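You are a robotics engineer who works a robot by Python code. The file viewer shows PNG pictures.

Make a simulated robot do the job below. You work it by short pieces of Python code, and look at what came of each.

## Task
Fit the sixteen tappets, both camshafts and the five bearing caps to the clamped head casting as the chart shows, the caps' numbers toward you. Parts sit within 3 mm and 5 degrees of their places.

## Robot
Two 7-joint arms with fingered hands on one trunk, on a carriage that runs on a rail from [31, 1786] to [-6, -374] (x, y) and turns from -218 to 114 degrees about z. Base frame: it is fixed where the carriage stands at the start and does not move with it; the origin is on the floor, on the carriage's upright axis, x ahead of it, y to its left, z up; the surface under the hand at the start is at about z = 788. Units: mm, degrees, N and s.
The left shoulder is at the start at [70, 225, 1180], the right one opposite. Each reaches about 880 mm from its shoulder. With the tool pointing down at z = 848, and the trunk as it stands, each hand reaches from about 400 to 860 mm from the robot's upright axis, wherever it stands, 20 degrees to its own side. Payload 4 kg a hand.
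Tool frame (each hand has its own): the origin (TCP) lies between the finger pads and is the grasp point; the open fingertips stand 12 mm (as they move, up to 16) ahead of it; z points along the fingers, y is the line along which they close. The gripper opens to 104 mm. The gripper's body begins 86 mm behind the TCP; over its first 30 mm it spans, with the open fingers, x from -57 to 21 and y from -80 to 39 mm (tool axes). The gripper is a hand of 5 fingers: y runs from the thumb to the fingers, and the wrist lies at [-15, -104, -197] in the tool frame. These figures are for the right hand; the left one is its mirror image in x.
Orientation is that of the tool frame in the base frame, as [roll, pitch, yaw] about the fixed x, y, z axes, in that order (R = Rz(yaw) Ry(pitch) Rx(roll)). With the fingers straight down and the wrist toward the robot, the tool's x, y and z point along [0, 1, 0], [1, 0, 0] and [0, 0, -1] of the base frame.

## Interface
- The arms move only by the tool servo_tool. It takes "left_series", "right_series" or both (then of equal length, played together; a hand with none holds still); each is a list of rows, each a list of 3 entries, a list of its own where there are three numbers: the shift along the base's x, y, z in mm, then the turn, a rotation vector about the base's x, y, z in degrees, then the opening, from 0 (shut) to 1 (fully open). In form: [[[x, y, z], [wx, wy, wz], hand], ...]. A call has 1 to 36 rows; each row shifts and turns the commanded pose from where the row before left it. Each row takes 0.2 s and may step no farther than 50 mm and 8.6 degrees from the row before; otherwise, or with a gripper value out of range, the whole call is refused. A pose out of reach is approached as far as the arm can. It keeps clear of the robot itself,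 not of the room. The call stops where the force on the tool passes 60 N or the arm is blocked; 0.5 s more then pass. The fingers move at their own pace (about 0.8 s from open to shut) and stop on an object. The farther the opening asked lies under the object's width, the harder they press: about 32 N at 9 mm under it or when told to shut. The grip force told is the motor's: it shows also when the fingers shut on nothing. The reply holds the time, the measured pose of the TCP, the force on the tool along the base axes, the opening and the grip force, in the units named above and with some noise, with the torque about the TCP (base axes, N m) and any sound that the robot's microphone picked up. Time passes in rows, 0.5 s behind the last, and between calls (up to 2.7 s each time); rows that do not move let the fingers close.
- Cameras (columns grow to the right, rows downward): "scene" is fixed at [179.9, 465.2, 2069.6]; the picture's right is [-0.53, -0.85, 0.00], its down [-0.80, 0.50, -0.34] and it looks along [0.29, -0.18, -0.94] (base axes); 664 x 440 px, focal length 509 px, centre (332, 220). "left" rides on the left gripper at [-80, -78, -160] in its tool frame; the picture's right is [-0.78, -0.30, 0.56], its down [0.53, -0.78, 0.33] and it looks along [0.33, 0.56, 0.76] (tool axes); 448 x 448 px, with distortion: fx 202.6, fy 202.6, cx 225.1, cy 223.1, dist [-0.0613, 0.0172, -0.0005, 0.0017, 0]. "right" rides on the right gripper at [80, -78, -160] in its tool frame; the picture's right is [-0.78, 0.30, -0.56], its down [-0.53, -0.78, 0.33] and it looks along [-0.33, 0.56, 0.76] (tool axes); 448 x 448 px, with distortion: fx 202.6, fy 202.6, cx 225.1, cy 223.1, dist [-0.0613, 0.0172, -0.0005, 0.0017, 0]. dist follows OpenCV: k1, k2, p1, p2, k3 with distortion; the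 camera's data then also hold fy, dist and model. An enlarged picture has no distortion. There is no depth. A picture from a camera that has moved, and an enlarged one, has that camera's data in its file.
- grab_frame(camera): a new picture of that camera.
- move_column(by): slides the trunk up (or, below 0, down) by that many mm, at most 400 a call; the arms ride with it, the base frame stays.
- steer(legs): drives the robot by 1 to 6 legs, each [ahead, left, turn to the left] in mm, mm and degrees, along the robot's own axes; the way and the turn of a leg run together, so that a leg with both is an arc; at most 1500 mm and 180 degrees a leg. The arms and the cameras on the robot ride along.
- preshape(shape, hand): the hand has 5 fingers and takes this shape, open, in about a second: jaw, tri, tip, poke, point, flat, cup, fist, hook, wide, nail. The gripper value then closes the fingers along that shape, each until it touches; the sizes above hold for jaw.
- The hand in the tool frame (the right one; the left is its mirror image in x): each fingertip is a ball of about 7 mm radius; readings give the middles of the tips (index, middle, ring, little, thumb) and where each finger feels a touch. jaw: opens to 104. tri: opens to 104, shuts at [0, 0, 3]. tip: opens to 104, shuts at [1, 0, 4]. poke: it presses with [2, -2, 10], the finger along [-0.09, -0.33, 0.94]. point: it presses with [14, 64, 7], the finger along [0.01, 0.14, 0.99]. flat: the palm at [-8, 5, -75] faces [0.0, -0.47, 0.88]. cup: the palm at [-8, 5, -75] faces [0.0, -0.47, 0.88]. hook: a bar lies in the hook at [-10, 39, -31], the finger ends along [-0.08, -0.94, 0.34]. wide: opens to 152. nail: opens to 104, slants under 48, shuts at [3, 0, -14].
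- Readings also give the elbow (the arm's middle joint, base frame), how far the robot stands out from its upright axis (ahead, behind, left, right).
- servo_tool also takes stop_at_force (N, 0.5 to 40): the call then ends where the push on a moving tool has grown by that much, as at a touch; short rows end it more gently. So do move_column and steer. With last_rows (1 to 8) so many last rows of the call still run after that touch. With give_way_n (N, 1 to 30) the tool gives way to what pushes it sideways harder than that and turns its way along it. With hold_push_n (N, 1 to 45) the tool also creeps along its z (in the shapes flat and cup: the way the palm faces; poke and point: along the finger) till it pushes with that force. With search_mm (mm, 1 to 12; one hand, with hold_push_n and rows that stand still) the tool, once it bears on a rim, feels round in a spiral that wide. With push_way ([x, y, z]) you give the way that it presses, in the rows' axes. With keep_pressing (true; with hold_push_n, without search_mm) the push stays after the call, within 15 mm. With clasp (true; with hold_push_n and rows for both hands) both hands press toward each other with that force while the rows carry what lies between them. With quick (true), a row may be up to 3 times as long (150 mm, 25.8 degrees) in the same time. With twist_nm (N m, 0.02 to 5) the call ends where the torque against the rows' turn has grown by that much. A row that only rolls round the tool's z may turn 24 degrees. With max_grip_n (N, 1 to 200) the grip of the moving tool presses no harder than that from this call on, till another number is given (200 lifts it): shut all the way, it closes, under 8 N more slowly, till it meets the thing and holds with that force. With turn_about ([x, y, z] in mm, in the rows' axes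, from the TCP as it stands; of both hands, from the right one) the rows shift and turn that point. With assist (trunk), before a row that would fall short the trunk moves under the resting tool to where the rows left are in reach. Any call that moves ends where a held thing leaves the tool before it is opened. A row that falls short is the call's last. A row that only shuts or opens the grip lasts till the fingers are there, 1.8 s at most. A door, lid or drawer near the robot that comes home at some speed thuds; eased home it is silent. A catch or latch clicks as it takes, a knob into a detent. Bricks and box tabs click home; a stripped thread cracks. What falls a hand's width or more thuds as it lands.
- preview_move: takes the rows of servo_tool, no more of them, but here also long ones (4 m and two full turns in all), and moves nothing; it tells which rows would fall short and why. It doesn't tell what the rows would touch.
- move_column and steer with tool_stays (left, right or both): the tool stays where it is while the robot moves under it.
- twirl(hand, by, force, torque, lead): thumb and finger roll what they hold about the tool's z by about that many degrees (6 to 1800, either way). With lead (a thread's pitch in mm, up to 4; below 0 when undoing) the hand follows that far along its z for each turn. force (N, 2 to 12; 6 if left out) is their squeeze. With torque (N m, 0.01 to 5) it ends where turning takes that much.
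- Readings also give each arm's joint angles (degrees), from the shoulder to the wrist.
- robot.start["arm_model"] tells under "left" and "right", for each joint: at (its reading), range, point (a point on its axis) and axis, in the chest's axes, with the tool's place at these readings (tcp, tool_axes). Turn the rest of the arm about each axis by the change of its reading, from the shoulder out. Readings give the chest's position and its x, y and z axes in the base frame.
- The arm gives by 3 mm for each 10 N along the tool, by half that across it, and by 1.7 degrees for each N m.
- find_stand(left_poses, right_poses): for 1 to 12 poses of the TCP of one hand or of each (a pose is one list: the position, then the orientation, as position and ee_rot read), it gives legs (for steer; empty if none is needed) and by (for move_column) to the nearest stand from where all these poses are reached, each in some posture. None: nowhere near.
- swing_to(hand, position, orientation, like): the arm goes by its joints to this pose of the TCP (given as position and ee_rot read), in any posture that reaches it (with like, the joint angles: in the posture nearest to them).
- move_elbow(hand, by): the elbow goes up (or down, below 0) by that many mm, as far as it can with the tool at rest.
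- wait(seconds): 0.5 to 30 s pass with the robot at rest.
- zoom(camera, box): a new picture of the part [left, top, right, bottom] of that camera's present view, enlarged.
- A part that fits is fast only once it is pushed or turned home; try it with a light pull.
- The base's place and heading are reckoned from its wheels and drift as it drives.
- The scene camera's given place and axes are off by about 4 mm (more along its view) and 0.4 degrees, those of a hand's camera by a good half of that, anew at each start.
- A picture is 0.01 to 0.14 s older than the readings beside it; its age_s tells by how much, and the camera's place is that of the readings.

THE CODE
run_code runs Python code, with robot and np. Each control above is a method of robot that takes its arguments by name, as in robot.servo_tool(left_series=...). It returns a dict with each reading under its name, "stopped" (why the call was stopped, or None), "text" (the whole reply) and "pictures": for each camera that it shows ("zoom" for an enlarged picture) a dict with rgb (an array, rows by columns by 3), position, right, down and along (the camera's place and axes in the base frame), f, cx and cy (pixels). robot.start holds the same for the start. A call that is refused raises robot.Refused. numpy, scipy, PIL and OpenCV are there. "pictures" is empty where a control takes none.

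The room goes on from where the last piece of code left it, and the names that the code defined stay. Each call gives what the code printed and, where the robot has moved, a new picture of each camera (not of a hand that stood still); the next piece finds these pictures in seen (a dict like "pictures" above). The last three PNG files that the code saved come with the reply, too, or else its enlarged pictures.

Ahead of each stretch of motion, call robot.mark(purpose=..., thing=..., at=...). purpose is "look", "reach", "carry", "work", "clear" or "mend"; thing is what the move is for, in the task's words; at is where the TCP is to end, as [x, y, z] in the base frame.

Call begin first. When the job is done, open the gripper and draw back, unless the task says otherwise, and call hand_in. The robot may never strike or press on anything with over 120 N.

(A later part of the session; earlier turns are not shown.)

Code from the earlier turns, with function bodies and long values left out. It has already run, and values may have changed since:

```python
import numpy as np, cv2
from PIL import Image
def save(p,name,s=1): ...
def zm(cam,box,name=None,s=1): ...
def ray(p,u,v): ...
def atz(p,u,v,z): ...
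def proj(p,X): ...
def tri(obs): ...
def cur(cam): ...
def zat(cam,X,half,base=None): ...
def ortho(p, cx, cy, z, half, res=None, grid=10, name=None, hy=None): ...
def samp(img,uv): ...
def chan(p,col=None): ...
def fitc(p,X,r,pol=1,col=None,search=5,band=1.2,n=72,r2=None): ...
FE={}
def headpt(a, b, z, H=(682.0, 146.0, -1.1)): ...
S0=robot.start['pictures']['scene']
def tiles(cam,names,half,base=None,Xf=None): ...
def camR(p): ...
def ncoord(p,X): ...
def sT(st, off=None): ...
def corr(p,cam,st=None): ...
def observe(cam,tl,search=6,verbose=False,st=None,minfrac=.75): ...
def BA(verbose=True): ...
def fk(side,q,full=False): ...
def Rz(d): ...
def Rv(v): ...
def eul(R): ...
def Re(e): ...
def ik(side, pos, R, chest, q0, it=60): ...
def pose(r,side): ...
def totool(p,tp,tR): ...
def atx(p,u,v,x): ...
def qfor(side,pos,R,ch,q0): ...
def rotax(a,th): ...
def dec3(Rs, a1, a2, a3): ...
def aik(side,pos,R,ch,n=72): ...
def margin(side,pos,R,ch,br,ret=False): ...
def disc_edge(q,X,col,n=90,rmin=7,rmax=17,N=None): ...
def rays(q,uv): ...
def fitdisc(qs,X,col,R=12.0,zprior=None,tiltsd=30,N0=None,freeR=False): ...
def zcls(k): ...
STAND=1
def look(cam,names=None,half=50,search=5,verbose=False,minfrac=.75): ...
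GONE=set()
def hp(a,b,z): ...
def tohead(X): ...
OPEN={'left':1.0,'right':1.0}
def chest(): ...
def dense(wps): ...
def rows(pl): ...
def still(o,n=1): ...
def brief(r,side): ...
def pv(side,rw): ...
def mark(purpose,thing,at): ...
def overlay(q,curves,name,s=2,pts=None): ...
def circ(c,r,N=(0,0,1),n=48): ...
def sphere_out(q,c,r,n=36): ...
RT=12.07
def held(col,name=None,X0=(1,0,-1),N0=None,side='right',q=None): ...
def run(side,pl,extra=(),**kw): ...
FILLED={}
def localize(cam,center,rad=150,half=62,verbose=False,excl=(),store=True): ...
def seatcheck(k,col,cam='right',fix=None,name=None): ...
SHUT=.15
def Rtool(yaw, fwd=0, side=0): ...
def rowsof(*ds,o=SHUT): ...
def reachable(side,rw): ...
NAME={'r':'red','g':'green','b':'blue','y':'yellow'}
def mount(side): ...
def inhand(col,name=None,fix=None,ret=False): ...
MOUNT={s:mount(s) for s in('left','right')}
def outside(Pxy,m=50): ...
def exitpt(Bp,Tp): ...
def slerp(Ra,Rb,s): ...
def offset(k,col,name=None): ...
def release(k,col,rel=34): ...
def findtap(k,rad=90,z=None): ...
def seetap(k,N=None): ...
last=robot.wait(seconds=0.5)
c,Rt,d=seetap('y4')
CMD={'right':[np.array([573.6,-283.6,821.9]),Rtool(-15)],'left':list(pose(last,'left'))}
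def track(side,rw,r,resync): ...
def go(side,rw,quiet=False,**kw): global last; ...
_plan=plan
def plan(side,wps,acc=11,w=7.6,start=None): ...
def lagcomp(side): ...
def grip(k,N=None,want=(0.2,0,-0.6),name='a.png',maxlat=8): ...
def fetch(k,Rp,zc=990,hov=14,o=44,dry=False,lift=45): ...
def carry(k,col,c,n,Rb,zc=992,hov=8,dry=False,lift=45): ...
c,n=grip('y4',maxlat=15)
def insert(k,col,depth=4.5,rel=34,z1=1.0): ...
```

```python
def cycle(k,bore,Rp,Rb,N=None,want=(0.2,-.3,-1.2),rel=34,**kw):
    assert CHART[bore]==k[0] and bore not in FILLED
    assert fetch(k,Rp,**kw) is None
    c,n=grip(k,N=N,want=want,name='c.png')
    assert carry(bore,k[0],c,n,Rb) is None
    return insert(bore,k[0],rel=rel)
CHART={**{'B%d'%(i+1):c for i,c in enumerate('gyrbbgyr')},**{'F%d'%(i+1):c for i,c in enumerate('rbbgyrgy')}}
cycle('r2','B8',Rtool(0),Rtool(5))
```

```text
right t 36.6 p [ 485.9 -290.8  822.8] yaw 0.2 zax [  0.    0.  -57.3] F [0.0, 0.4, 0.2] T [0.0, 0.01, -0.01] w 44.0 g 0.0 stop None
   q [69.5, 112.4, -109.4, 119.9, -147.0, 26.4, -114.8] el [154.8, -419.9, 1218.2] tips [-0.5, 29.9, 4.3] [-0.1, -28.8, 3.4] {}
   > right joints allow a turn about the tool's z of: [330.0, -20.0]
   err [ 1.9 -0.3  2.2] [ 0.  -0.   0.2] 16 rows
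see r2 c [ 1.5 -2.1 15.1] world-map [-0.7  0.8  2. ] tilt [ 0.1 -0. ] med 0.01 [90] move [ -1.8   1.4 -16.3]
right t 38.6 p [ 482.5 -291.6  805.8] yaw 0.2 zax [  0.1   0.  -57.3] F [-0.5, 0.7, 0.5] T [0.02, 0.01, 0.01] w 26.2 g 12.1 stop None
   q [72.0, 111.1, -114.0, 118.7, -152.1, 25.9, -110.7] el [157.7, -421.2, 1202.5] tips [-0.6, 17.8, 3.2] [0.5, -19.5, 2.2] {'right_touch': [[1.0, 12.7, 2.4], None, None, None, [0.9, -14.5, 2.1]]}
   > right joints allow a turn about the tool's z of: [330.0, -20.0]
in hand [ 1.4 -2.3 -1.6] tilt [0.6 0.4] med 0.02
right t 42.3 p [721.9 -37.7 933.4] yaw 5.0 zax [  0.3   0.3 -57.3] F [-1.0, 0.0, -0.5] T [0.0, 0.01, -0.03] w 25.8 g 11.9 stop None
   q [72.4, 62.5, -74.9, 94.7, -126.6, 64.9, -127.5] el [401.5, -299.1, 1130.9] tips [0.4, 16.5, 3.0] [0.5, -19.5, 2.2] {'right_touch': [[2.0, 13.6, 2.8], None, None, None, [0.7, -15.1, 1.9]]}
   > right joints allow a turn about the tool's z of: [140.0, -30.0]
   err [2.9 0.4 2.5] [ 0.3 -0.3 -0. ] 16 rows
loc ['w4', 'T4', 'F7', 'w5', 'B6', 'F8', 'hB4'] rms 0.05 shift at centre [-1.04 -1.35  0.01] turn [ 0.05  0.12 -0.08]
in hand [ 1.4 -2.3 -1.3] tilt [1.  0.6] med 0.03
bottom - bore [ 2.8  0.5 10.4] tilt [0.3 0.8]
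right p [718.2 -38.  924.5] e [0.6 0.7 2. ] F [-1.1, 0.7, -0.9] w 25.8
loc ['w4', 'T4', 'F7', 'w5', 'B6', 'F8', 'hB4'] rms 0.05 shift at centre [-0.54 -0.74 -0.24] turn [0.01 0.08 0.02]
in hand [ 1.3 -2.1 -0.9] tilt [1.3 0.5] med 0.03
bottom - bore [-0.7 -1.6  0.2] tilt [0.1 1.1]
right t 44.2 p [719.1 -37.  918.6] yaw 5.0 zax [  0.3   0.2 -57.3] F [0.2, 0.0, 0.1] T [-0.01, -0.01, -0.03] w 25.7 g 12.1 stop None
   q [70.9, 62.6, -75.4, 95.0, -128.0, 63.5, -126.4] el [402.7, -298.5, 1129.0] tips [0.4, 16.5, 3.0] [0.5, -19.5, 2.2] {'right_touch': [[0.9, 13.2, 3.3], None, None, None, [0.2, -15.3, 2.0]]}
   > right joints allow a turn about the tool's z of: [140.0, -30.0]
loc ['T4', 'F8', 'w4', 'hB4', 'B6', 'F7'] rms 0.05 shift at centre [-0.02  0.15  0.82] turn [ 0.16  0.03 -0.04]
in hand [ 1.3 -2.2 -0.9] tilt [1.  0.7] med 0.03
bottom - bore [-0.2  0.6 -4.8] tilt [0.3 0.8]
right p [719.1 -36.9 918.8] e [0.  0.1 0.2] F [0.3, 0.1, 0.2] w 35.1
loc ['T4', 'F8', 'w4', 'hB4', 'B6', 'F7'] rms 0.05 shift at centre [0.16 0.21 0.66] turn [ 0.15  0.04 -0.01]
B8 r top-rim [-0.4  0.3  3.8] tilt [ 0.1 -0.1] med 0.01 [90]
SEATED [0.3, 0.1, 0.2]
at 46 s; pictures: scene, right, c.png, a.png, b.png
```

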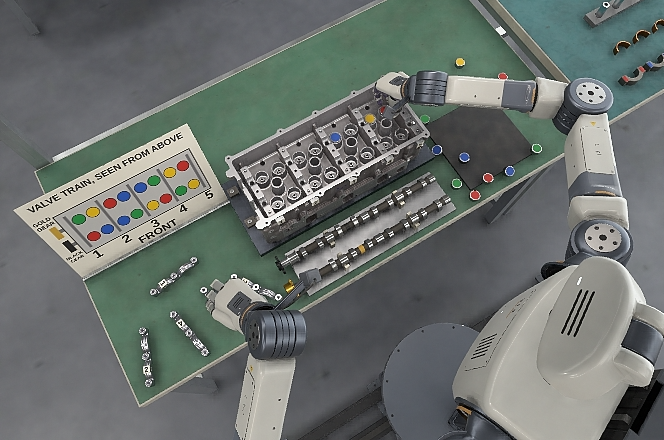

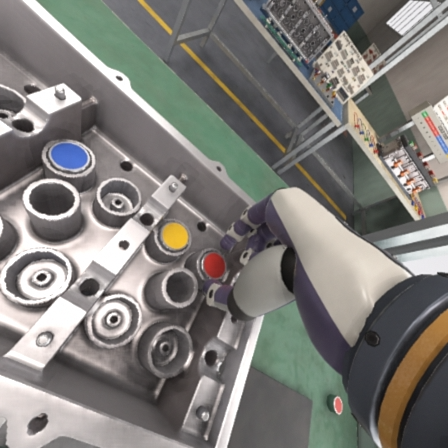

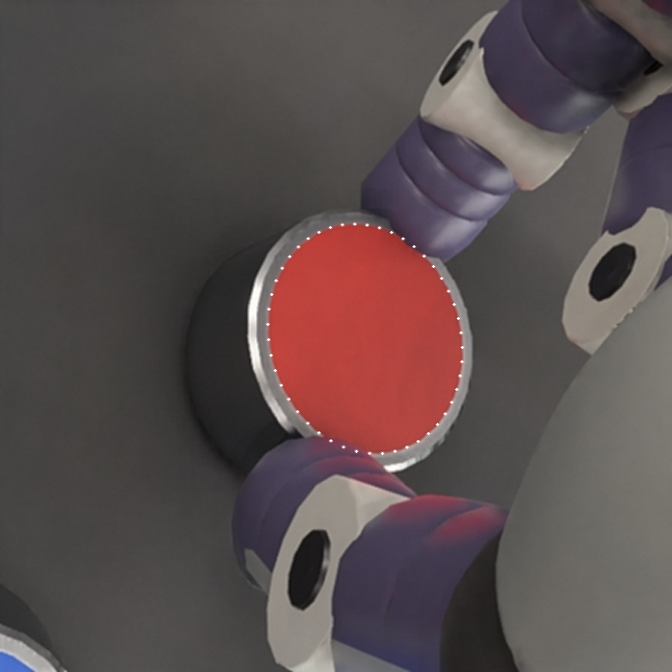

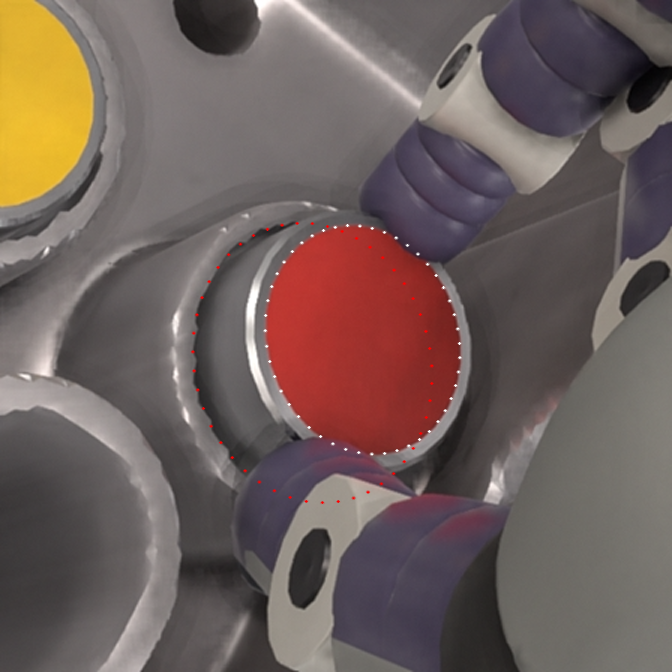

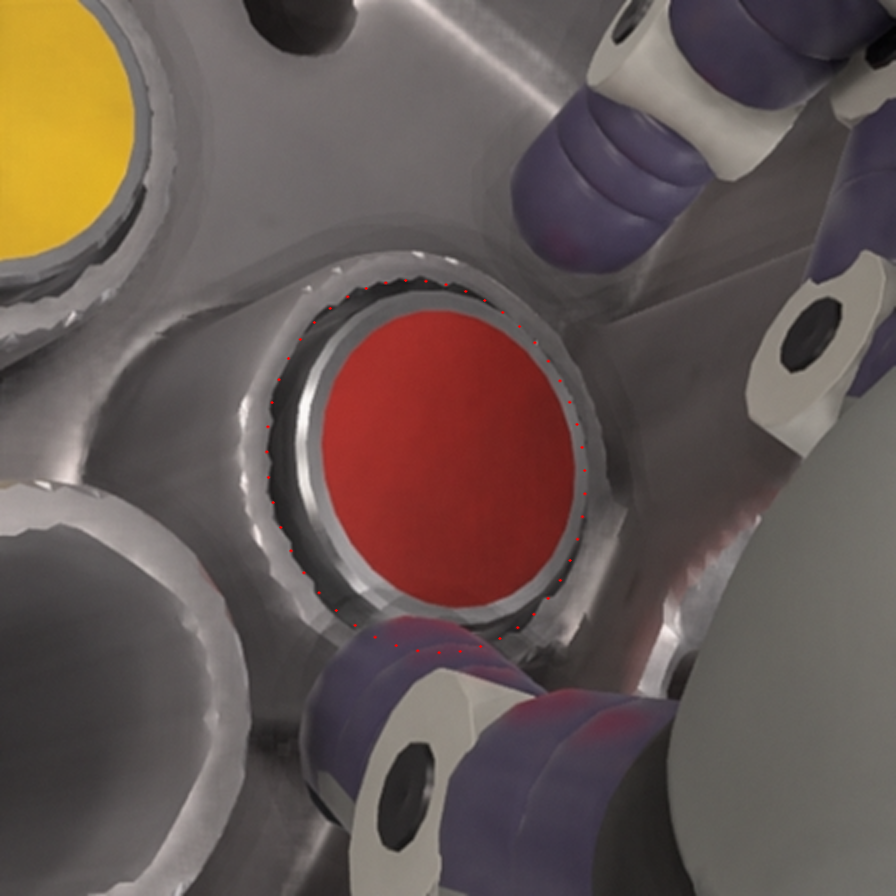

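```python
_track=track
def track(side,rw,r,resync):
    _track(side,rw,r,resync)
    if not resync and np.linalg.norm(r[side+'_contact_force'])<30:
        CMD[side][0]=CMD[side][0]+.4*(pose(r,side)[0]-CMD[side][0])
def lagcomp(side):
    e=pose(last,side)[0]-CMD[side][0]; return .6*np.sign(e)*np.maximum(np.abs(e)-.6,0)
insert.__defaults__=(4.5,34,1.7)
cycle('g3','B6',Rtool(-5),Rtool(5))
```

```text
right t 49.5 p [ 441.  -372.3  819.6] yaw -4.7 zax [ -0.1  -0.1 -57.3] F [-0.5, -0.4, -0.9] T [-0.01, -0.04, -0.01] w 44.6 g 0.0 stop None
   q [71.2, 122.3, -113.7, 114.6, -134.6, 17.8, -130.5] el [94.3, -413.4, 1223.6] tips [0.0, 29.0, 3.9] [0.7, -30.9, 2.6] {}
   > right joints allow a turn about the tool's z of: [350.0, -10.0]
   err [-0.4  0.2 -1. ] [-0.1  0.1  0.3] 17 rows
see g3 c [ 1.4 -0.6 13.5] world-map [0.8 1.  0.3] tilt [ 0. -0.] med 0.02 [90] move [ -0.2   1.2 -14.7]
right t 51.6 p [ 440.5 -373.5  806.3] yaw -5.1 zax [ -0.2  -0.2 -57.3] F [0.0, 0.3, -0.4] T [-0.01, -0.04, 0.01] w 26.1 g 11.7 stop None
   q [75.9, 121.6, -118.2, 113.7, -138.6, 18.8, -128.1] el [96.5, -415.5, 1209.7] tips [-0.4, 18.8, 3.6] [1.5, -18.5, 2.0] {'right_touch': [[0.0, 13.6, 3.1], None, None, None, [1.6, -13.9, 1.1]]}
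   > right joints allow a turn about the tool's z of: [340.0, -10.0]
in hand [-0.7 -2.  -2. ] tilt [-0.2 -0.5] med 0.02
right t 56.1 p [721.1  70.2 930.7] yaw 4.7 zax [ -0.2   0.2 -57.3] F [-0.4, 0.9, -0.4] T [0.02, 0.0, 0.02] w 25.1 g 12.2 stop None
   q [76.2, 48.0, -78.6, 90.6, -131.0, 71.7, -118.3] el [448.4, -224.6, 1126.3] tips [1.3, 18.4, 4.7] [0.4, -18.8, 1.5] {'right_touch': [[-0.3, 14.3, 3.2], None, None, None, [-0.1, -14.1, 1.9]]}
   > right joints allow a turn about the tool's z of: [120.0, -40.0]
   err [1.  1.3 0.2] [ 0.2  0.2 -0.3] 20 rows
loc ['w4', 'T4', 'F8', 'w3', 'T3', 'F5', 'hB3', 'B4'] rms 0.05 shift at centre [ 0.8  -0.85 -0.25] turn [ 0.18  0.05 -0.06]
in hand [-0.7 -1.4 -1.9] tilt [-0.   0.8] med 0.02
bottom - bore [0.4 0.2 8.4] tilt [ 1.  -0.1]
right p [719.2  69.  921.8] e [-0.5 -0.2 -1.2] F [0.4, -0.4, -1.3] w 25.2
loc ['w4', 'T4', 'F8', 'w3', 'T3', 'F5', 'hB3', 'B4'] rms 0.06 shift at centre [-0.   -0.62  0.15] turn [ 0.09  0.14 -0.01]
in hand [-0.6 -1.3 -1.6] tilt [-0.2  0.9] med 0.02
bottom - bore [0.3 0.4 0.9] tilt [ 1.2 -0.3]
right t 58.1 p [719.2  69.  917.1] yaw 4.7 zax [ -0.2   0.2 -57.3] F [0.0, 0.1, 0.1] T [0.0, -0.02, 0.0] w 25.2 g 11.9 stop None
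   q [75.0, 48.1, -79.0, 90.4, -132.0, 70.5, -117.7] el [446.5, -226.8, 1119.6] tips [1.3, 18.4, 4.7] [0.4, -18.8, 1.5] {'right_touch': [[0.2, 14.0, 3.7], None, None, None, [0.7, -14.2, 1.9]]}
   > right joints allow a turn about the tool's z of: [120.0, -40.0]
loc ['w4', 'T4', 'F8', 'w3', 'T3', 'F5', 'hB3', 'B4'] rms 0.07 shift at centre [ 0.04  0.87 -0.2 ] turn [0.16 0.14 0.01]
in hand [-0.5 -1.4 -1.7] tilt [-0.2  1. ] med 0.02
bottom - bore [-0.4 -0.1 -4.2] tilt [ 1.3 -0.3]
right p [719.2  68.9 917.1] e [-0.  -0.1  0. ] F [0.7, 0.0, 0.0] w 35.0
loc ['T4', 'F8', 'w3', 'T3', 'F5', 'hB3', 'B4'] rms 0.04 shift at centre [ 0.14  0.74 -0.33] turn [0.18 0.1  0.01]
B6 g top-rim [ 0.2 -0.1  3.5] tilt [ 0.4 -0.3] med 0.02 [90]
SEATED [0.7, 0.0, 0.0]
at 59 s; pictures: scene, right, c.png, a.png, b.png
```

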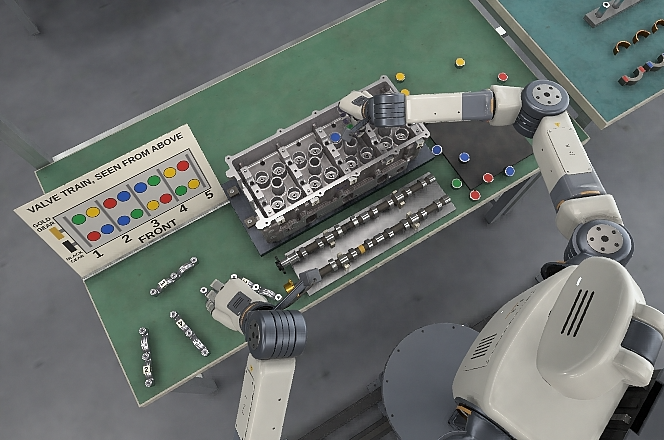

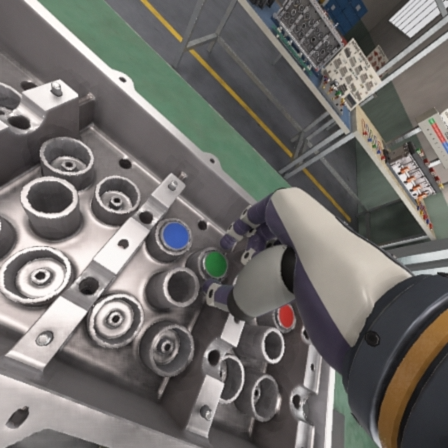

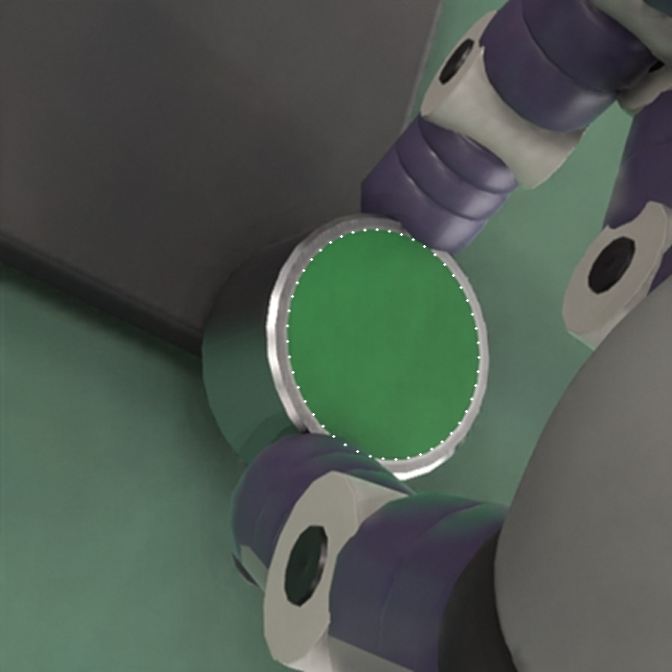

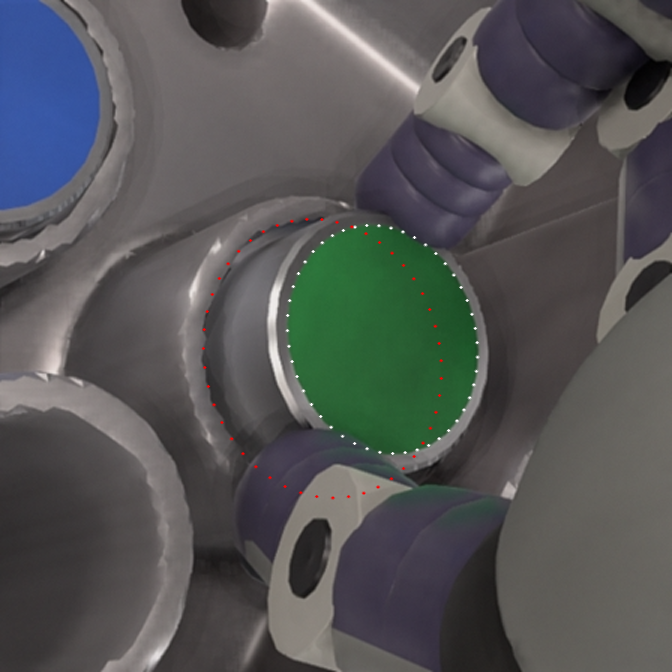

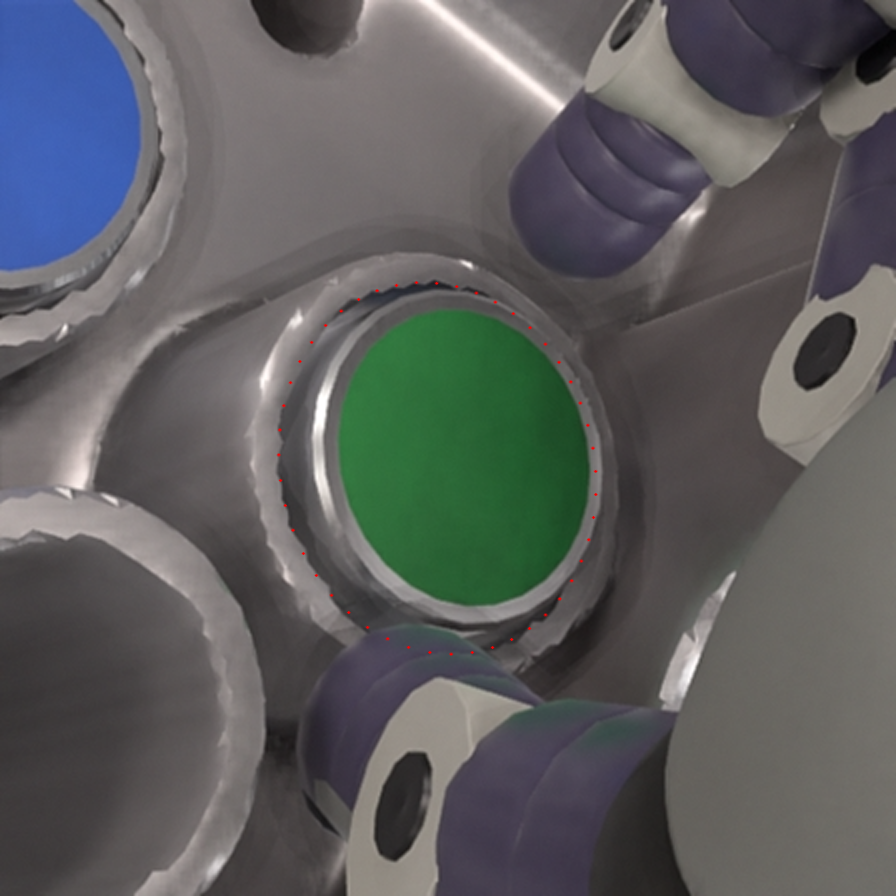

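```python
def release(k,col,rel=34):
    mark('clear',NAME[col]+' tappet',pose(last,'right')[0]); go('right',still(rel/104,1),quiet=True)
    fix=localize('right',FE[k]['X'],rad=135,excl=[k],store=False); d=seatcheck(k,col,fix=fix,name='b.png')
    ok=abs(d['c'][2]-FE[k]['X'][2]-3.4)<1.5 and np.abs(d['tilt']).max()<2; print('SEATED' if ok else 'CHECK',last['right_contact_force'])
    if ok: FILLED[k]=col
    ims=[np.array(Image.open(f).resize((448,448))) for f in('c.png','a.png','b.png')]
    import os
    for f in('c.png','a.png','b.png'): os.remove(f)
    Image.fromarray(np.hstack(ims)).save('d.png')
    return ok
cycle('r1','B3',Rtool(-25),Rtool(-5))
```

```text
right t 63.7 p [ 680.8 -446.7  813. ] yaw -24.5 zax [ -0.1  -0.2 -57.3] F [0.2, -0.7, 0.3] T [0.01, 0.05, 0.01] w 42.0 g 0.0 stop None
   q [54.4, 85.8, -83.4, 66.4, -107.1, 30.6, -138.1] el [295.3, -382.4, 1156.7] tips [0.4, 29.4, 4.0] [0.2, -29.7, 3.6] {}
   > right joints allow a turn about the tool's z of: [90.0, 0.0]
   err [ 1.3 -1.   0.2] [-0.2  0.1  0.5] 19 rows
see r1 c [ 0.8 -1.4 14.6] world-map [1.3 0.8 1.5] tilt [ 0.1 -0. ] med 0.02 [90] move [ -0.7   0.9 -15.8]
right t 65.7 p [ 680.4 -444.1  796.9] yaw -24.5 zax [ -0.1  -0.3 -57.3] F [-0.8, -0.5, -0.1] T [-0.04, -0.02, -0.04] w 25.6 g 11.8 stop None
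   q [53.0, 84.4, -84.1, 65.2, -108.0, 28.8, -136.5] el [300.7, -381.1, 1150.8] tips [0.8, 18.2, 2.9] [-0.3, -18.2, 2.6] {'right_touch': [[1.1, 14.2, 2.4], None, None, None, [-0.1, -12.9, 2.7]]}
   > right joints allow a turn about the tool's z of: [90.0, 0.0]
in hand [-1.1 -1.4 -2.3] tilt [-1.2  0.1] med 0.02
right t 70.7 p [721.2 221.7 929.4] yaw -4.9 zax [ -0.1   0.  -57.3] F [-0.3, 0.7, -1.1] T [0.02, -0.03, -0.03] w 25.3 g 12.2 stop None
   q [80.2, 21.7, -82.1, 70.8, -135.6, 80.8, -104.2] el [481.6, -74.3, 1125.2] tips [-0.1, 19.3, 3.3] [0.8, -17.8, 2.2] {'right_touch': [[1.0, 15.6, 3.2], None, None, None, [-0.4, -13.2, 3.2]]}
   > right joints allow a turn about the tool's z of: [60.0, -50.0]
   err [-1.4 -2.4 -0.8] [0.  0.1 0.1] 23 rows
loc ['w2', 'w3', 'F4', 'T1', 'B1', 'B2', 'hB2', 'F2', 'F3'] rms 0.08 shift at centre [-0.46 -0.26  0.98] turn [ 0.09  0.09 -0.12]
in hand [-1. -1. -2.] tilt [-1.2  0.7] med 0.02
bottom - bore [ 0.2 -1.5  8.2] tilt [ 0.8 -1.3]
right p [722.1 225.2 925. ] e [0.3 0.6 1. ] F [0.3, -0.4, 1.1] w 25.3
loc ['w3', 'F4', 'T1', 'B1', 'B2', 'hB2', 'F2', 'F3'] rms 0.06 shift at centre [-0.52 -0.53  0.84] turn [ 0.13  0.06 -0.17]
in hand [-1. -1. -2.] tilt [-1.1  0.7] med 0.02
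bottom - bore [0.2 0.4 2.3] tilt [ 0.7 -1.2]
right t 72.7 p [723.2 224.5 918.5] yaw -4.9 zax [ -0.1   0.  -57.3] F [-1.0, 0.4, -1.1] T [0.01, -0.01, 0.01] w 25.3 g 11.6 stop None
   q [79.3, 21.2, -82.6, 70.1, -136.3, 79.8, -103.7] el [479.0, -72.8, 1120.8] tips [-0.1, 19.3, 3.3] [0.8, -17.8, 2.2] {'right_touch': [[1.3, 15.1, 3.3], None, None, None, [-0.1, -12.5, 3.0]]}
   > right joints allow a turn about the tool's z of: [60.0, -50.0]
loc ['w3', 'F4', 'T1', 'B1', 'B2', 'hB2', 'F2', 'F3'] rms 0.06 shift at centre [ 0.46 -1.12 -0.28] turn [ 0.05  0.06 -0.06]
in hand [-1.4 -0.7 -1.3] tilt [-1.1  0.3] med 0.02
bottom - bore [ 0.6 -0.1 -4.2] tilt [ 0.3 -1.1]
right p [723.2 224.5 918.8] e [0.  0.  0.2] F [0.4, 0.5, 0.4] w 35.9
loc ['w3', 'F4', 'T1', 'B1', 'B2', 'hB2', 'F2', 'F3'] rms 0.07 shift at centre [ 0.5  -1.12 -0.32] turn [ 0.08  0.05 -0.06]
B3 r top-rim [ 0.3 -0.1  3. ] tilt [-0.2  0. ] med 0.02 [90]
SEATED [0.4, 0.5, 0.4]
at 74 s; pictures: scene, right, d.png
```

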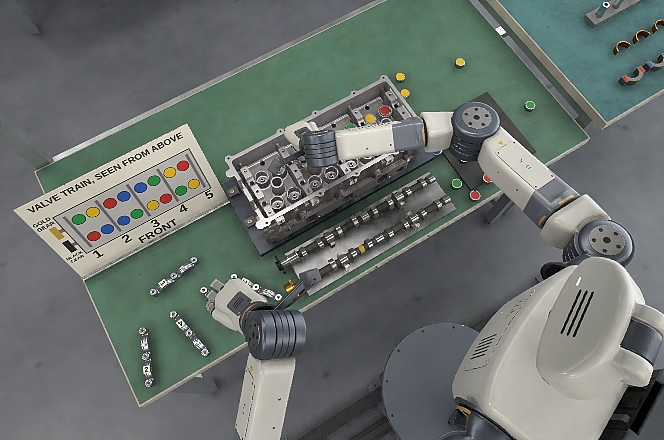

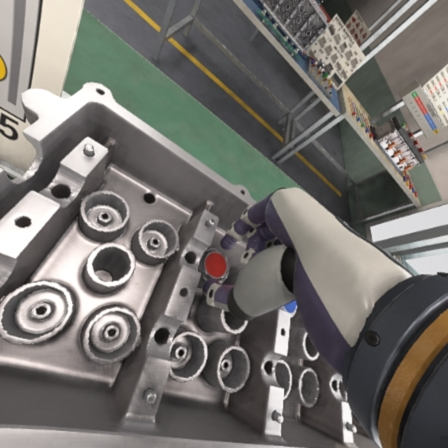

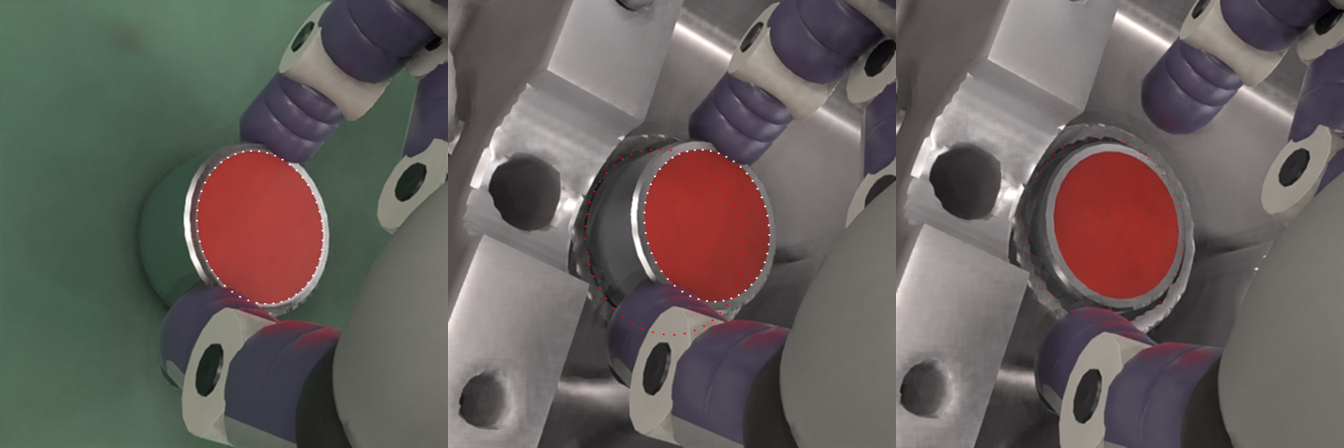

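```python
Sc=corr(S0,'scene'); Lc=corr(cur('left'),'left')
print('chart top right',tri([(Sc,187.5,124),(Lc,279,42)]),'top left',tri([(Sc,13,210),(Lc,150,132)]),'bottom',atz(Sc,231,201,783),atz(Sc,83,279,783))
cycle('y3','B2',Rtool(-32),Rtool(5))
```

```text
chart top right (array([ 878.9,  424.1, 1025.6]), [0.1, 0.1]) top left (array([ 888.6,  846.6, 1023.8]), [1.8, 1.8]) bottom [763.7 421.8 783. ] [775.  847.6 783. ]
right t 78.7 p [ 788.  -371.7  813.5] yaw -31.6 zax [ -0.1  -0.  -57.3] F [-0.2, 0.1, 0.2] T [0.01, -0.01, 0.03] w 44.3 g 0.0 stop None
   q [63.1, 64.3, -78.9, 45.8, -116.4, 43.3, -133.1] el [387.9, -310.1, 1108.5] tips [-0.3, 28.6, 3.9] [0.3, -30.3, 2.4] {}
   > right joints allow a turn about the tool's z of: [40.0, -20.0]
   err [-0.1 -1.7  0.7] [-0.   0.1  0.4] 21 rows
see y3 c [ 2.3 -1.3 15.1] world-map [0.5 1.1 0.1] tilt [-0.  -0.2] med 0.02 [90] move [  0.2   2.2 -16.3]
right t 80.7 p [ 787.8 -369.3  797.1] yaw -31.6 zax [ -0.2  -0.1 -57.3] F [0.1, 0.4, 0.5] T [0.02, -0.02, 0.01] w 27.4 g 12.3 stop None
   q [61.6, 62.7, -79.1, 43.7, -116.3, 41.4, -132.7] el [390.8, -303.9, 1101.1] tips [1.0, 18.5, 2.8] [-0.5, -18.7, 2.7] {'right_touch': [[1.1, 13.7, 2.8], None, None, None, [0.8, -14.1, 2.2]]}
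   > right joints allow a turn about the tool's z of: [40.0, -20.0]
in hand [ 1.1 -1.7 -2.6] tilt [0.1 0.3] med 0.02
right t 85.9 p [723.1 282.1 931.3] yaw 5.1 zax [ -0.    0.1 -57.3] F [0.4, 0.7, 0.0] T [0.02, 0.0, 0.01] w 25.5 g 12.1 stop None
   q [81.0, 14.1, -82.9, 61.7, -133.6, 73.5, -113.2] el [475.9, -27.6, 1130.7] tips [-0.2, 18.1, 3.9] [-0.5, -18.7, 2.7] {'right_touch': [[0.9, 13.5, 3.8], None, None, None, [1.8, -13.5, 1.7]]}
   > right joints allow a turn about the tool's z of: [50.0, -40.0]
   err [-1.   0.2  1.4] [0.1 0.  0.1] 23 rows
loc ['w2', 'T2', 'F3', 'F4', 'w1', 'T1', 'B1', 'F1', 'F2', 'B4'] rms 0.10 shift at centre [ 0.01 -0.18  0.27] turn [ 0.08  0.   -0.05]
in hand [ 1.9 -2.  -2.4] tilt [0.1 0.9] med 0.02
bottom - bore [-0.9  1.3  9. ] tilt [0.8 0.1]
right p [723.  281.2 923.3] e [-0.9  0.3  0. ] F [-0.1, -0.2, 0.0] w 25.5
loc ['w2', 'T2', 'F3', 'F4', 'w1', 'T1', 'B1', 'F1', 'F2', 'B4'] rms 0.11 shift at centre [-1.77 -0.68 -1.04] turn [0.11 0.06 0.02]
in hand [ 1.9 -2.  -2.4] tilt [-0.1  1. ] med 0.02
bottom - bore [-0.4 -0.5  1.3] tilt [ 1. -0.]
right t 87.7 p [724.2 282.4 919.3] yaw 5.1 zax [ -0.1  -0.  -57.3] F [-0.2, -0.6, -0.8] T [0.01, 0.03, 0.03] w 25.5 g 11.8 stop None
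   q [80.1, 14.0, -83.4, 61.2, -134.1, 72.4, -112.9] el [472.0, -28.3, 1124.0] tips [-0.2, 18.1, 3.9] [-0.5, -18.7, 2.7] {'right_touch': [[0.3, 14.1, 4.1], None, None, None, [2.2, -13.9, 1.6]]}
   > right joints allow a turn about the tool's z of: [50.0, -40.0]
loc ['w2', 'T2', 'F4', 'w1', 'T1', 'B1', 'F1', 'F2', 'B4'] rms 0.11 shift at centre [-0.01 -1.83  0.07] turn [ 0.05  0.01 -0.1 ]
in hand [ 1.9 -2.1 -2.4] tilt [0.3 1. ] med 0.02
bottom - bore [-0.3  0.7 -2.7] tilt [1.  0.3]
NOT IN
at 88 s; pictures: scene, right, c.png, a.png
```

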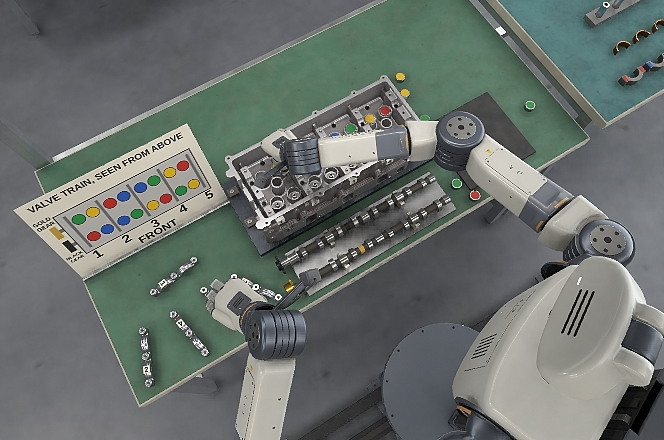

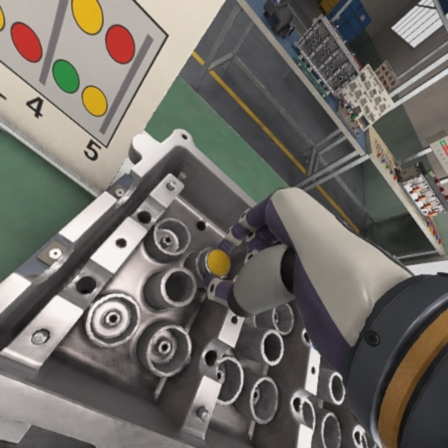

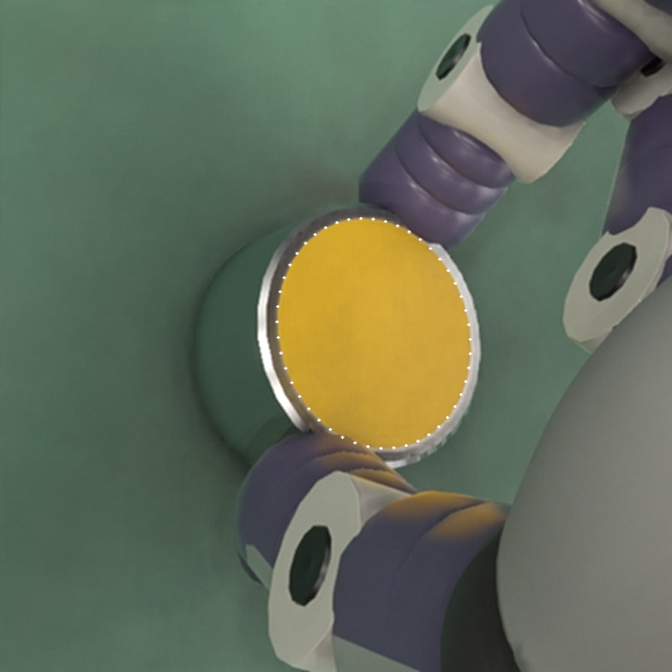

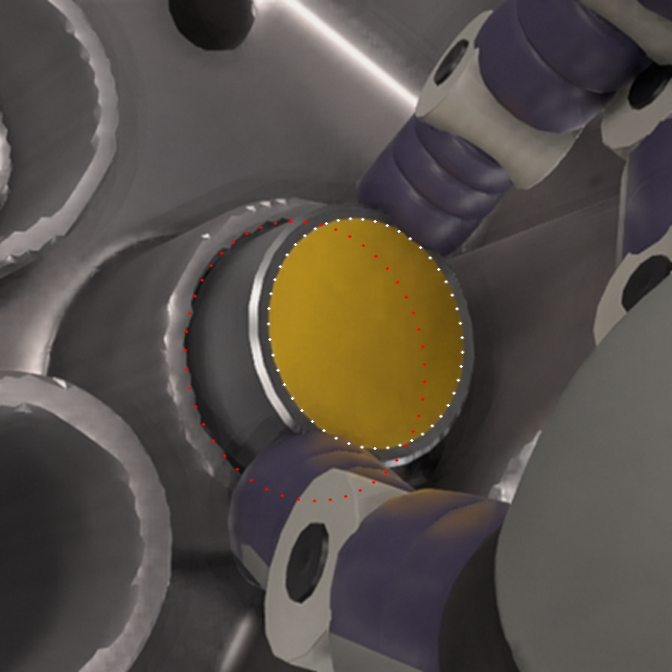

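```python
def insert(k,col,depth=4.5,rel=34,z1=1.5,nrow=4):
    off,N=offset(k,col); assert np.hypot(*off[:2])<6 and 2<off[2]<14
    tp=CMD['right'][0]; mark('carry',NAME[col]+' tappet',tp-off+[0,0,-depth])
    dz=z1-off[2]; l=np.r_[-off[:2],0]+lagcomp('right')
    r=go('right',rowsof(l*.7+[0,0,dz*.5],l*.3+[0,0,dz*.5]),quiet=True)
    off,N=offset(k,col); assert np.hypot(*off[:2])<2.5
    l=np.r_[-off[:2],0]*.8
    r=go('right',rowsof(l,*[[0,0,0]]*(nrow-1+(off[2]>2))),hold_push_n=3,give_way_n=1.5,push_way=[0,0,-1])
    off,N=offset(k,col,'a.png')
    if off[2]>-2.4 or np.hypot(*off[:2])>1.3: print('NOT IN'); return False
    return release(k,col,rel)
release('B2','y')
```

```text
right p [724.1 282.4 919.4] e [-0.1  0.   0.1] F [-0.9, 0.3, -1.2] w 35.2
loc ['T2', 'F4', 'w1', 'T1', 'B1', 'F1', 'F2', 'B4'] rms 0.11 shift at centre [-0.1  -1.85 -0.11] turn [ 0.08 -0.04 -0.09]
B2 y top-rim [0.1 0.4 3.9] tilt [ 0.2 -0.3] med 0.02 [90]
SEATED [-0.9, 0.3, -1.2]
at 89 s; pictures: scene, right, d.png
```

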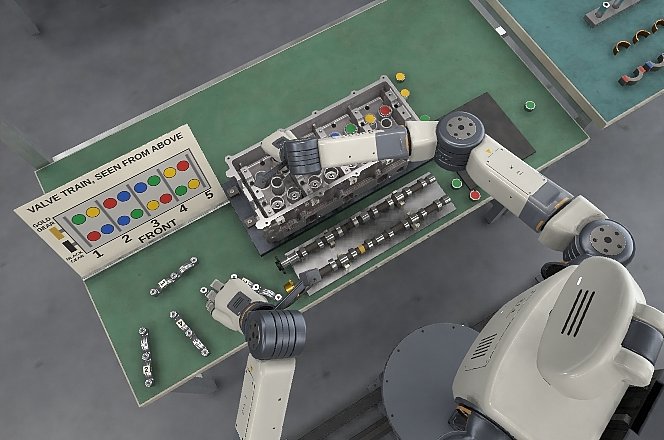

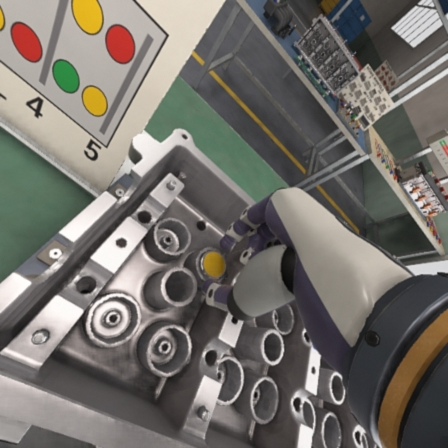

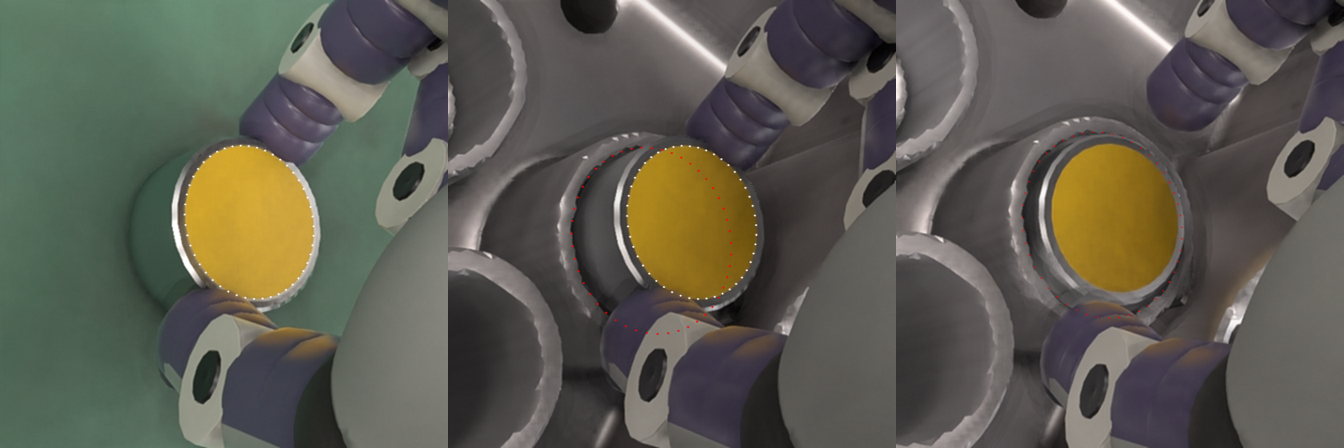

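```python
ok=cycle('g2','B1',Rtool(-25),Rtool(0))
fix=localize('right',hp(0,215,932),rad=140,store=True)
LEND=[fix(corr(zat('right',hp(a,228,930),60),'right')) for a in(31,-31)]
im=np.hstack([ortho(q,*hp(a,228,0)[:2],932.4,45,res=7) for q,a in zip(LEND,(31,-31))]); Image.fromarray(im).save('e.png')
```

```text
right t 94.3 p [ 561.5 -453.7  813.4] yaw -24.6 zax [  0.1  -0.  -57.3] F [0.4, 0.8, 0.0] T [0.02, -0.03, 0.0] w 44.3 g 0.0 stop None
   q [64.0, 104.0, -102.0, 89.9, -123.5, 24.7, -119.2] el [202.4, -413.6, 1202.3] tips [0.7, 28.6, 3.6] [-0.1, -29.5, 1.9] {}
   > right joints allow a turn about the tool's z of: [160.0, -10.0]
   err [ 0.3 -1.7  0.6] [-0.  -0.1  0.4] 24 rows
see g2 c [ 1.8 -1.9 14.8] world-map [ 0.1 -0.7 -0.5] tilt [-0.  -0.1] med 0.02 [90] move [ -0.8   2.1 -16. ]
right t 96.3 p [ 560.7 -452.1  797.1] yaw -24.6 zax [  0.1  -0.2 -57.3] F [-0.3, 0.7, 0.0] T [0.0, 0.0, -0.01] w 27.0 g 12.1 stop None
   q [64.1, 102.2, -104.7, 88.8, -127.9, 23.1, -114.0] el [213.8, -413.9, 1197.5] tips [0.8, 17.3, 3.2] [0.5, -20.0, 2.1] {'right_touch': [[0.6, 13.1, 3.2], None, None, None, [-1.2, -14.7, 2.0]]}
   > right joints allow a turn about the tool's z of: [150.0, -10.0]
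in hand [-0.3 -2.2 -2.5] tilt [-0.1 -0.2] med 0.02
right t 102.0 p [726.5 332.2 928.5] yaw -0.0 zax [  0.3  -0.3 -57.3] F [-0.5, -0.1, -0.9] T [-0.01, 0.01, 0.01] w 26.3 g 11.8 stop None
   q [82.1, 2.0, -84.2, 45.5, -134.1, 73.0, -111.1] el [457.8, 40.8, 1137.6] tips [0.5, 18.3, 3.0] [0.9, -20.5, 2.6] {'right_touch': [[0.7, 13.9, 2.6], None, None, None, [0.6, -13.7, 2.0]]}
   > right joints allow a turn about the tool's z of: [20.0, -50.0]
   err [ 1.4  1.2 -1.5] [-0.3 -0.3 -0. ] 26 rows
loc ['w1', 'w2', 'T1', 'F2', 'F1'] rms 0.07 shift at centre [-1.29 -1.16  0.14] turn [ 0.12  0.15 -0.05]
in hand [ 0.7 -1.9 -2.3] tilt [-0.4  0.4] med 0.02
bottom - bore [1.3 1.9 6.9] tilt [ 0.3 -0.1]
right p [722.3 329.7 922.9] e [-1.3  0.1 -0.5] F [0.1, -0.1, 0.0] w 25.6
loc ['w2', 'F2', 'w1', 'F1'] rms 0.12 shift at centre [ 0.38 -1.36  1.54] turn [ 0.05  0.02 -0.07]
in hand [ 0.  -1.7 -2.2] tilt [0.2 0.7] med 0.02
bottom - bore [-0.8 -1.2  1.9] tilt [0.3 0.5]
right t 104.0 p [723.2 330.8 919.4] yaw -0.0 zax [  0.5  -0.3 -57.3] F [-0.5, -0.1, 0.0] T [0.02, 0.01, 0.0] w 25.6 g 12.0 stop None
   q [81.2, 2.3, -84.8, 46.2, -134.6, 72.4, -110.2] el [458.7, 38.3, 1134.6] tips [1.1, 18.2, 3.4] [0.1, -19.1, 2.2] {'right_touch': [[0.6, 13.5, 3.6], None, None, None, [0.1, -14.8, 2.2]]}
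   > right joints allow a turn about the tool's z of: [20.0, -50.0]
loc ['w1', 'w2', 'F1', 'F2'] rms 0.06 shift at centre [-0.79  0.58 -0.8 ] turn [0.2  0.09 0.05]
in hand [-0.1 -1.6 -2. ] tilt [0.2 0.5] med 0.02
bottom - bore [-0.2 -0.4 -3.5] tilt [0.3 0.3]
right p [723.2 330.7 919.7] e [-0.  -0.1  0.2] F [-0.7, -0.5, -0.3] w 36.2
loc ['w1', 'w2', 'F1', 'F2'] rms 0.08 shift at centre [-0.78  0.73 -0.76] turn [0.21 0.06 0.05]
B1 g top-rim [0.1 0.3 3.2] tilt [ 0.2 -0.2] med 0.02 [90]
SEATED [-0.7, -0.5, -0.3]
loc ['w1', 'w2', 'F1', 'F2'] rms 0.08 shift at centre [-0.79  0.61 -0.6 ] turn [0.21 0.06 0.05]
at 105 s; pictures: scene, right, d.png, e.png
```

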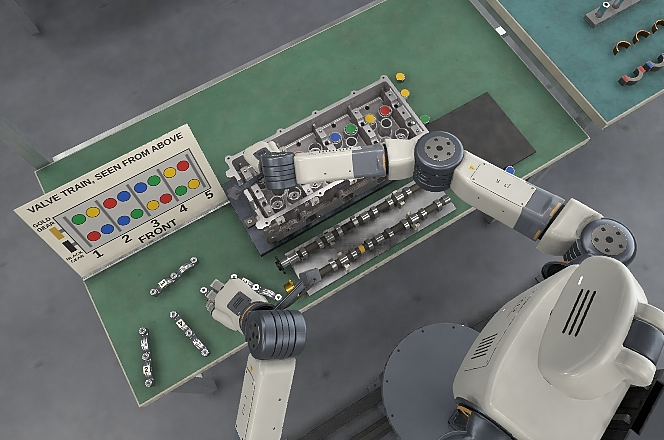

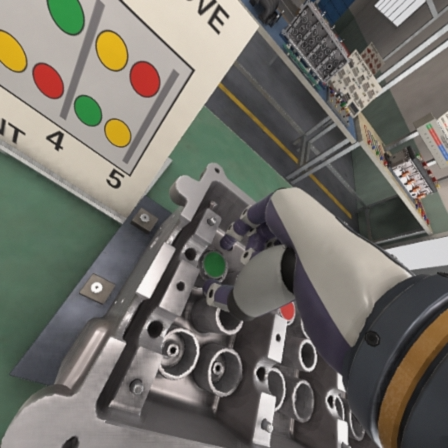

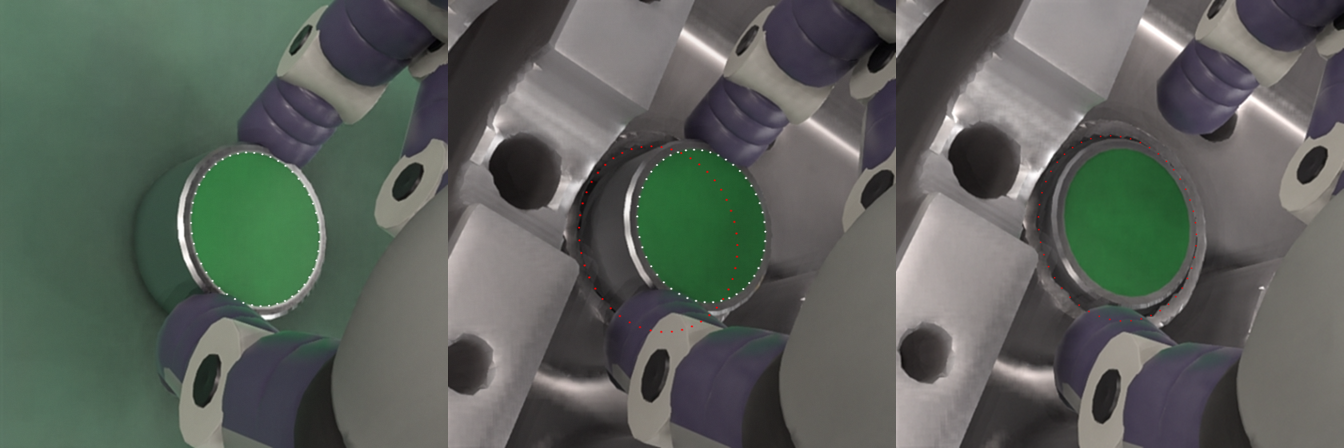

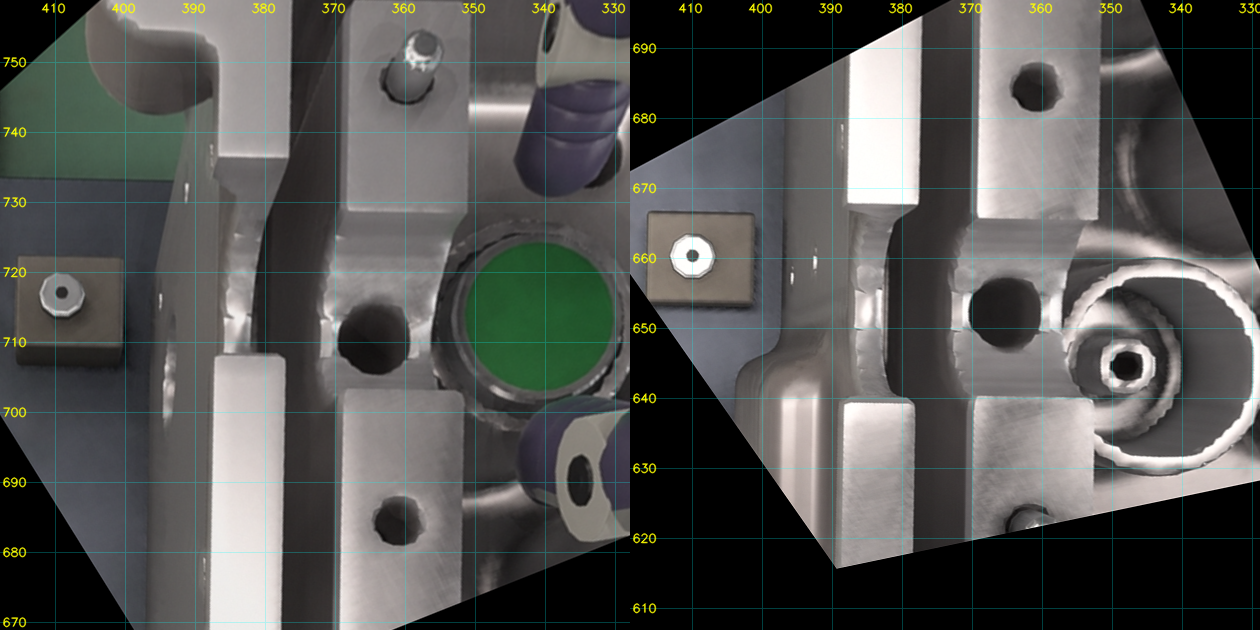

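```python
pl=fetch('b3',Rtool(10,3.5)); assert pl is None
c,n=grip('b3',want=(0.2,-.3,-1.6),name='c.png')
assert carry('F3','b',c,n,Rtool(11,7)) is None
off,N=offset('F3','b','a.png')
zm('right',[150,240,290,380],'b.png',2);
```

```text
right t 110.1 p [ 527.2 -184.9  819.4] yaw 10.2 zax [ -3.8  -0.8 -57.2] F [-0.7, 0.1, 0.8] T [-0.03, 0.0, 0.02] w 44.2 g 0.1 stop None
   q [61.3, 96.5, -95.0, 120.6, -139.2, 37.7, -119.2] el [245.1, -404.3, 1188.4] tips [0.1, 29.1, 4.1] [-0.3, -29.2, 2.0] {}
   > right joints allow a turn about the tool's z of: [320.0, -10.0]
   err [ 0.3  0.4 -1.2] [-0.2  0.4  0.2] 21 rows
see b3 c [ 0.2 -1.1 12.3] world-map [0.1 1.1 1.2] tilt [0.2 0.1] med 0.02 [90] move [ -1.7  -0.4 -13.9]
right t 112.4 p [ 526.8 -184.7  807.2] yaw 10.1 zax [ -3.8  -0.9 -57.2] F [0.1, 1.2, -0.2] T [0.01, 0.04, 0.02] w 24.0 g 12.1 stop None
   q [60.3, 95.3, -96.3, 119.7, -142.6, 36.6, -116.2] el [251.9, -403.5, 1184.8] tips [0.2, 18.2, 3.3] [0.0, -19.1, 3.2] {'right_touch': [[0.9, 12.8, 4.1], None, None, None, [0.2, -13.7, 3.9]]}
   > right joints allow a turn about the tool's z of: [320.0, -10.0]
in hand [-1.3 -2.  -0.2] tilt [ 0.5 -4.9] med 0.02
right t 115.5 p [615.9 113.9 995.7] yaw 10.9 zax [ -6.4  -1.1 -56.9] F [-0.8, -1.0, 0.3] T [-0.01, 0.01, -0.03] w 12.7 g 12.1 stop stopped in row 13 (right hand): the held thing left the tool; the commanded pose is now the measured one
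   q [83.4, 47.0, -78.2, 105.7, -120.4, 85.7, -113.8] el [454.9, -221.1, 1158.6] tips [2.4, 4.6, 1.3] [1.3, -6.0, 1.0] {}
   > right joints allow a turn about the tool's z of: [310.0, -40.0]
   > stopped in row 13 (right hand): the held thing left the tool; the commanded pose is now the measured one
   err [ -28.5 -112.6   63.6] [ 0.2 -0.5 -0.1] 19 rows
loc ['w3', 'T2', 'B4', 'F4', 'F5', 'hF3', 'w2', 'T1', 'F1', 'F2', 'hF2'] rms 0.06 shift at centre [-0.32  1.83 -0.82] turn [0.11 0.09 0.02]
in hand [-42.9  53.3  85.9] tilt [ -5.3 -29.1] med 0.18
bottom - bore [  30.3 -140.4  -19. ] tilt [-21.9  -9.8]
at 115 s; pictures: scene, right, left, c.png, a.png, b.png
```

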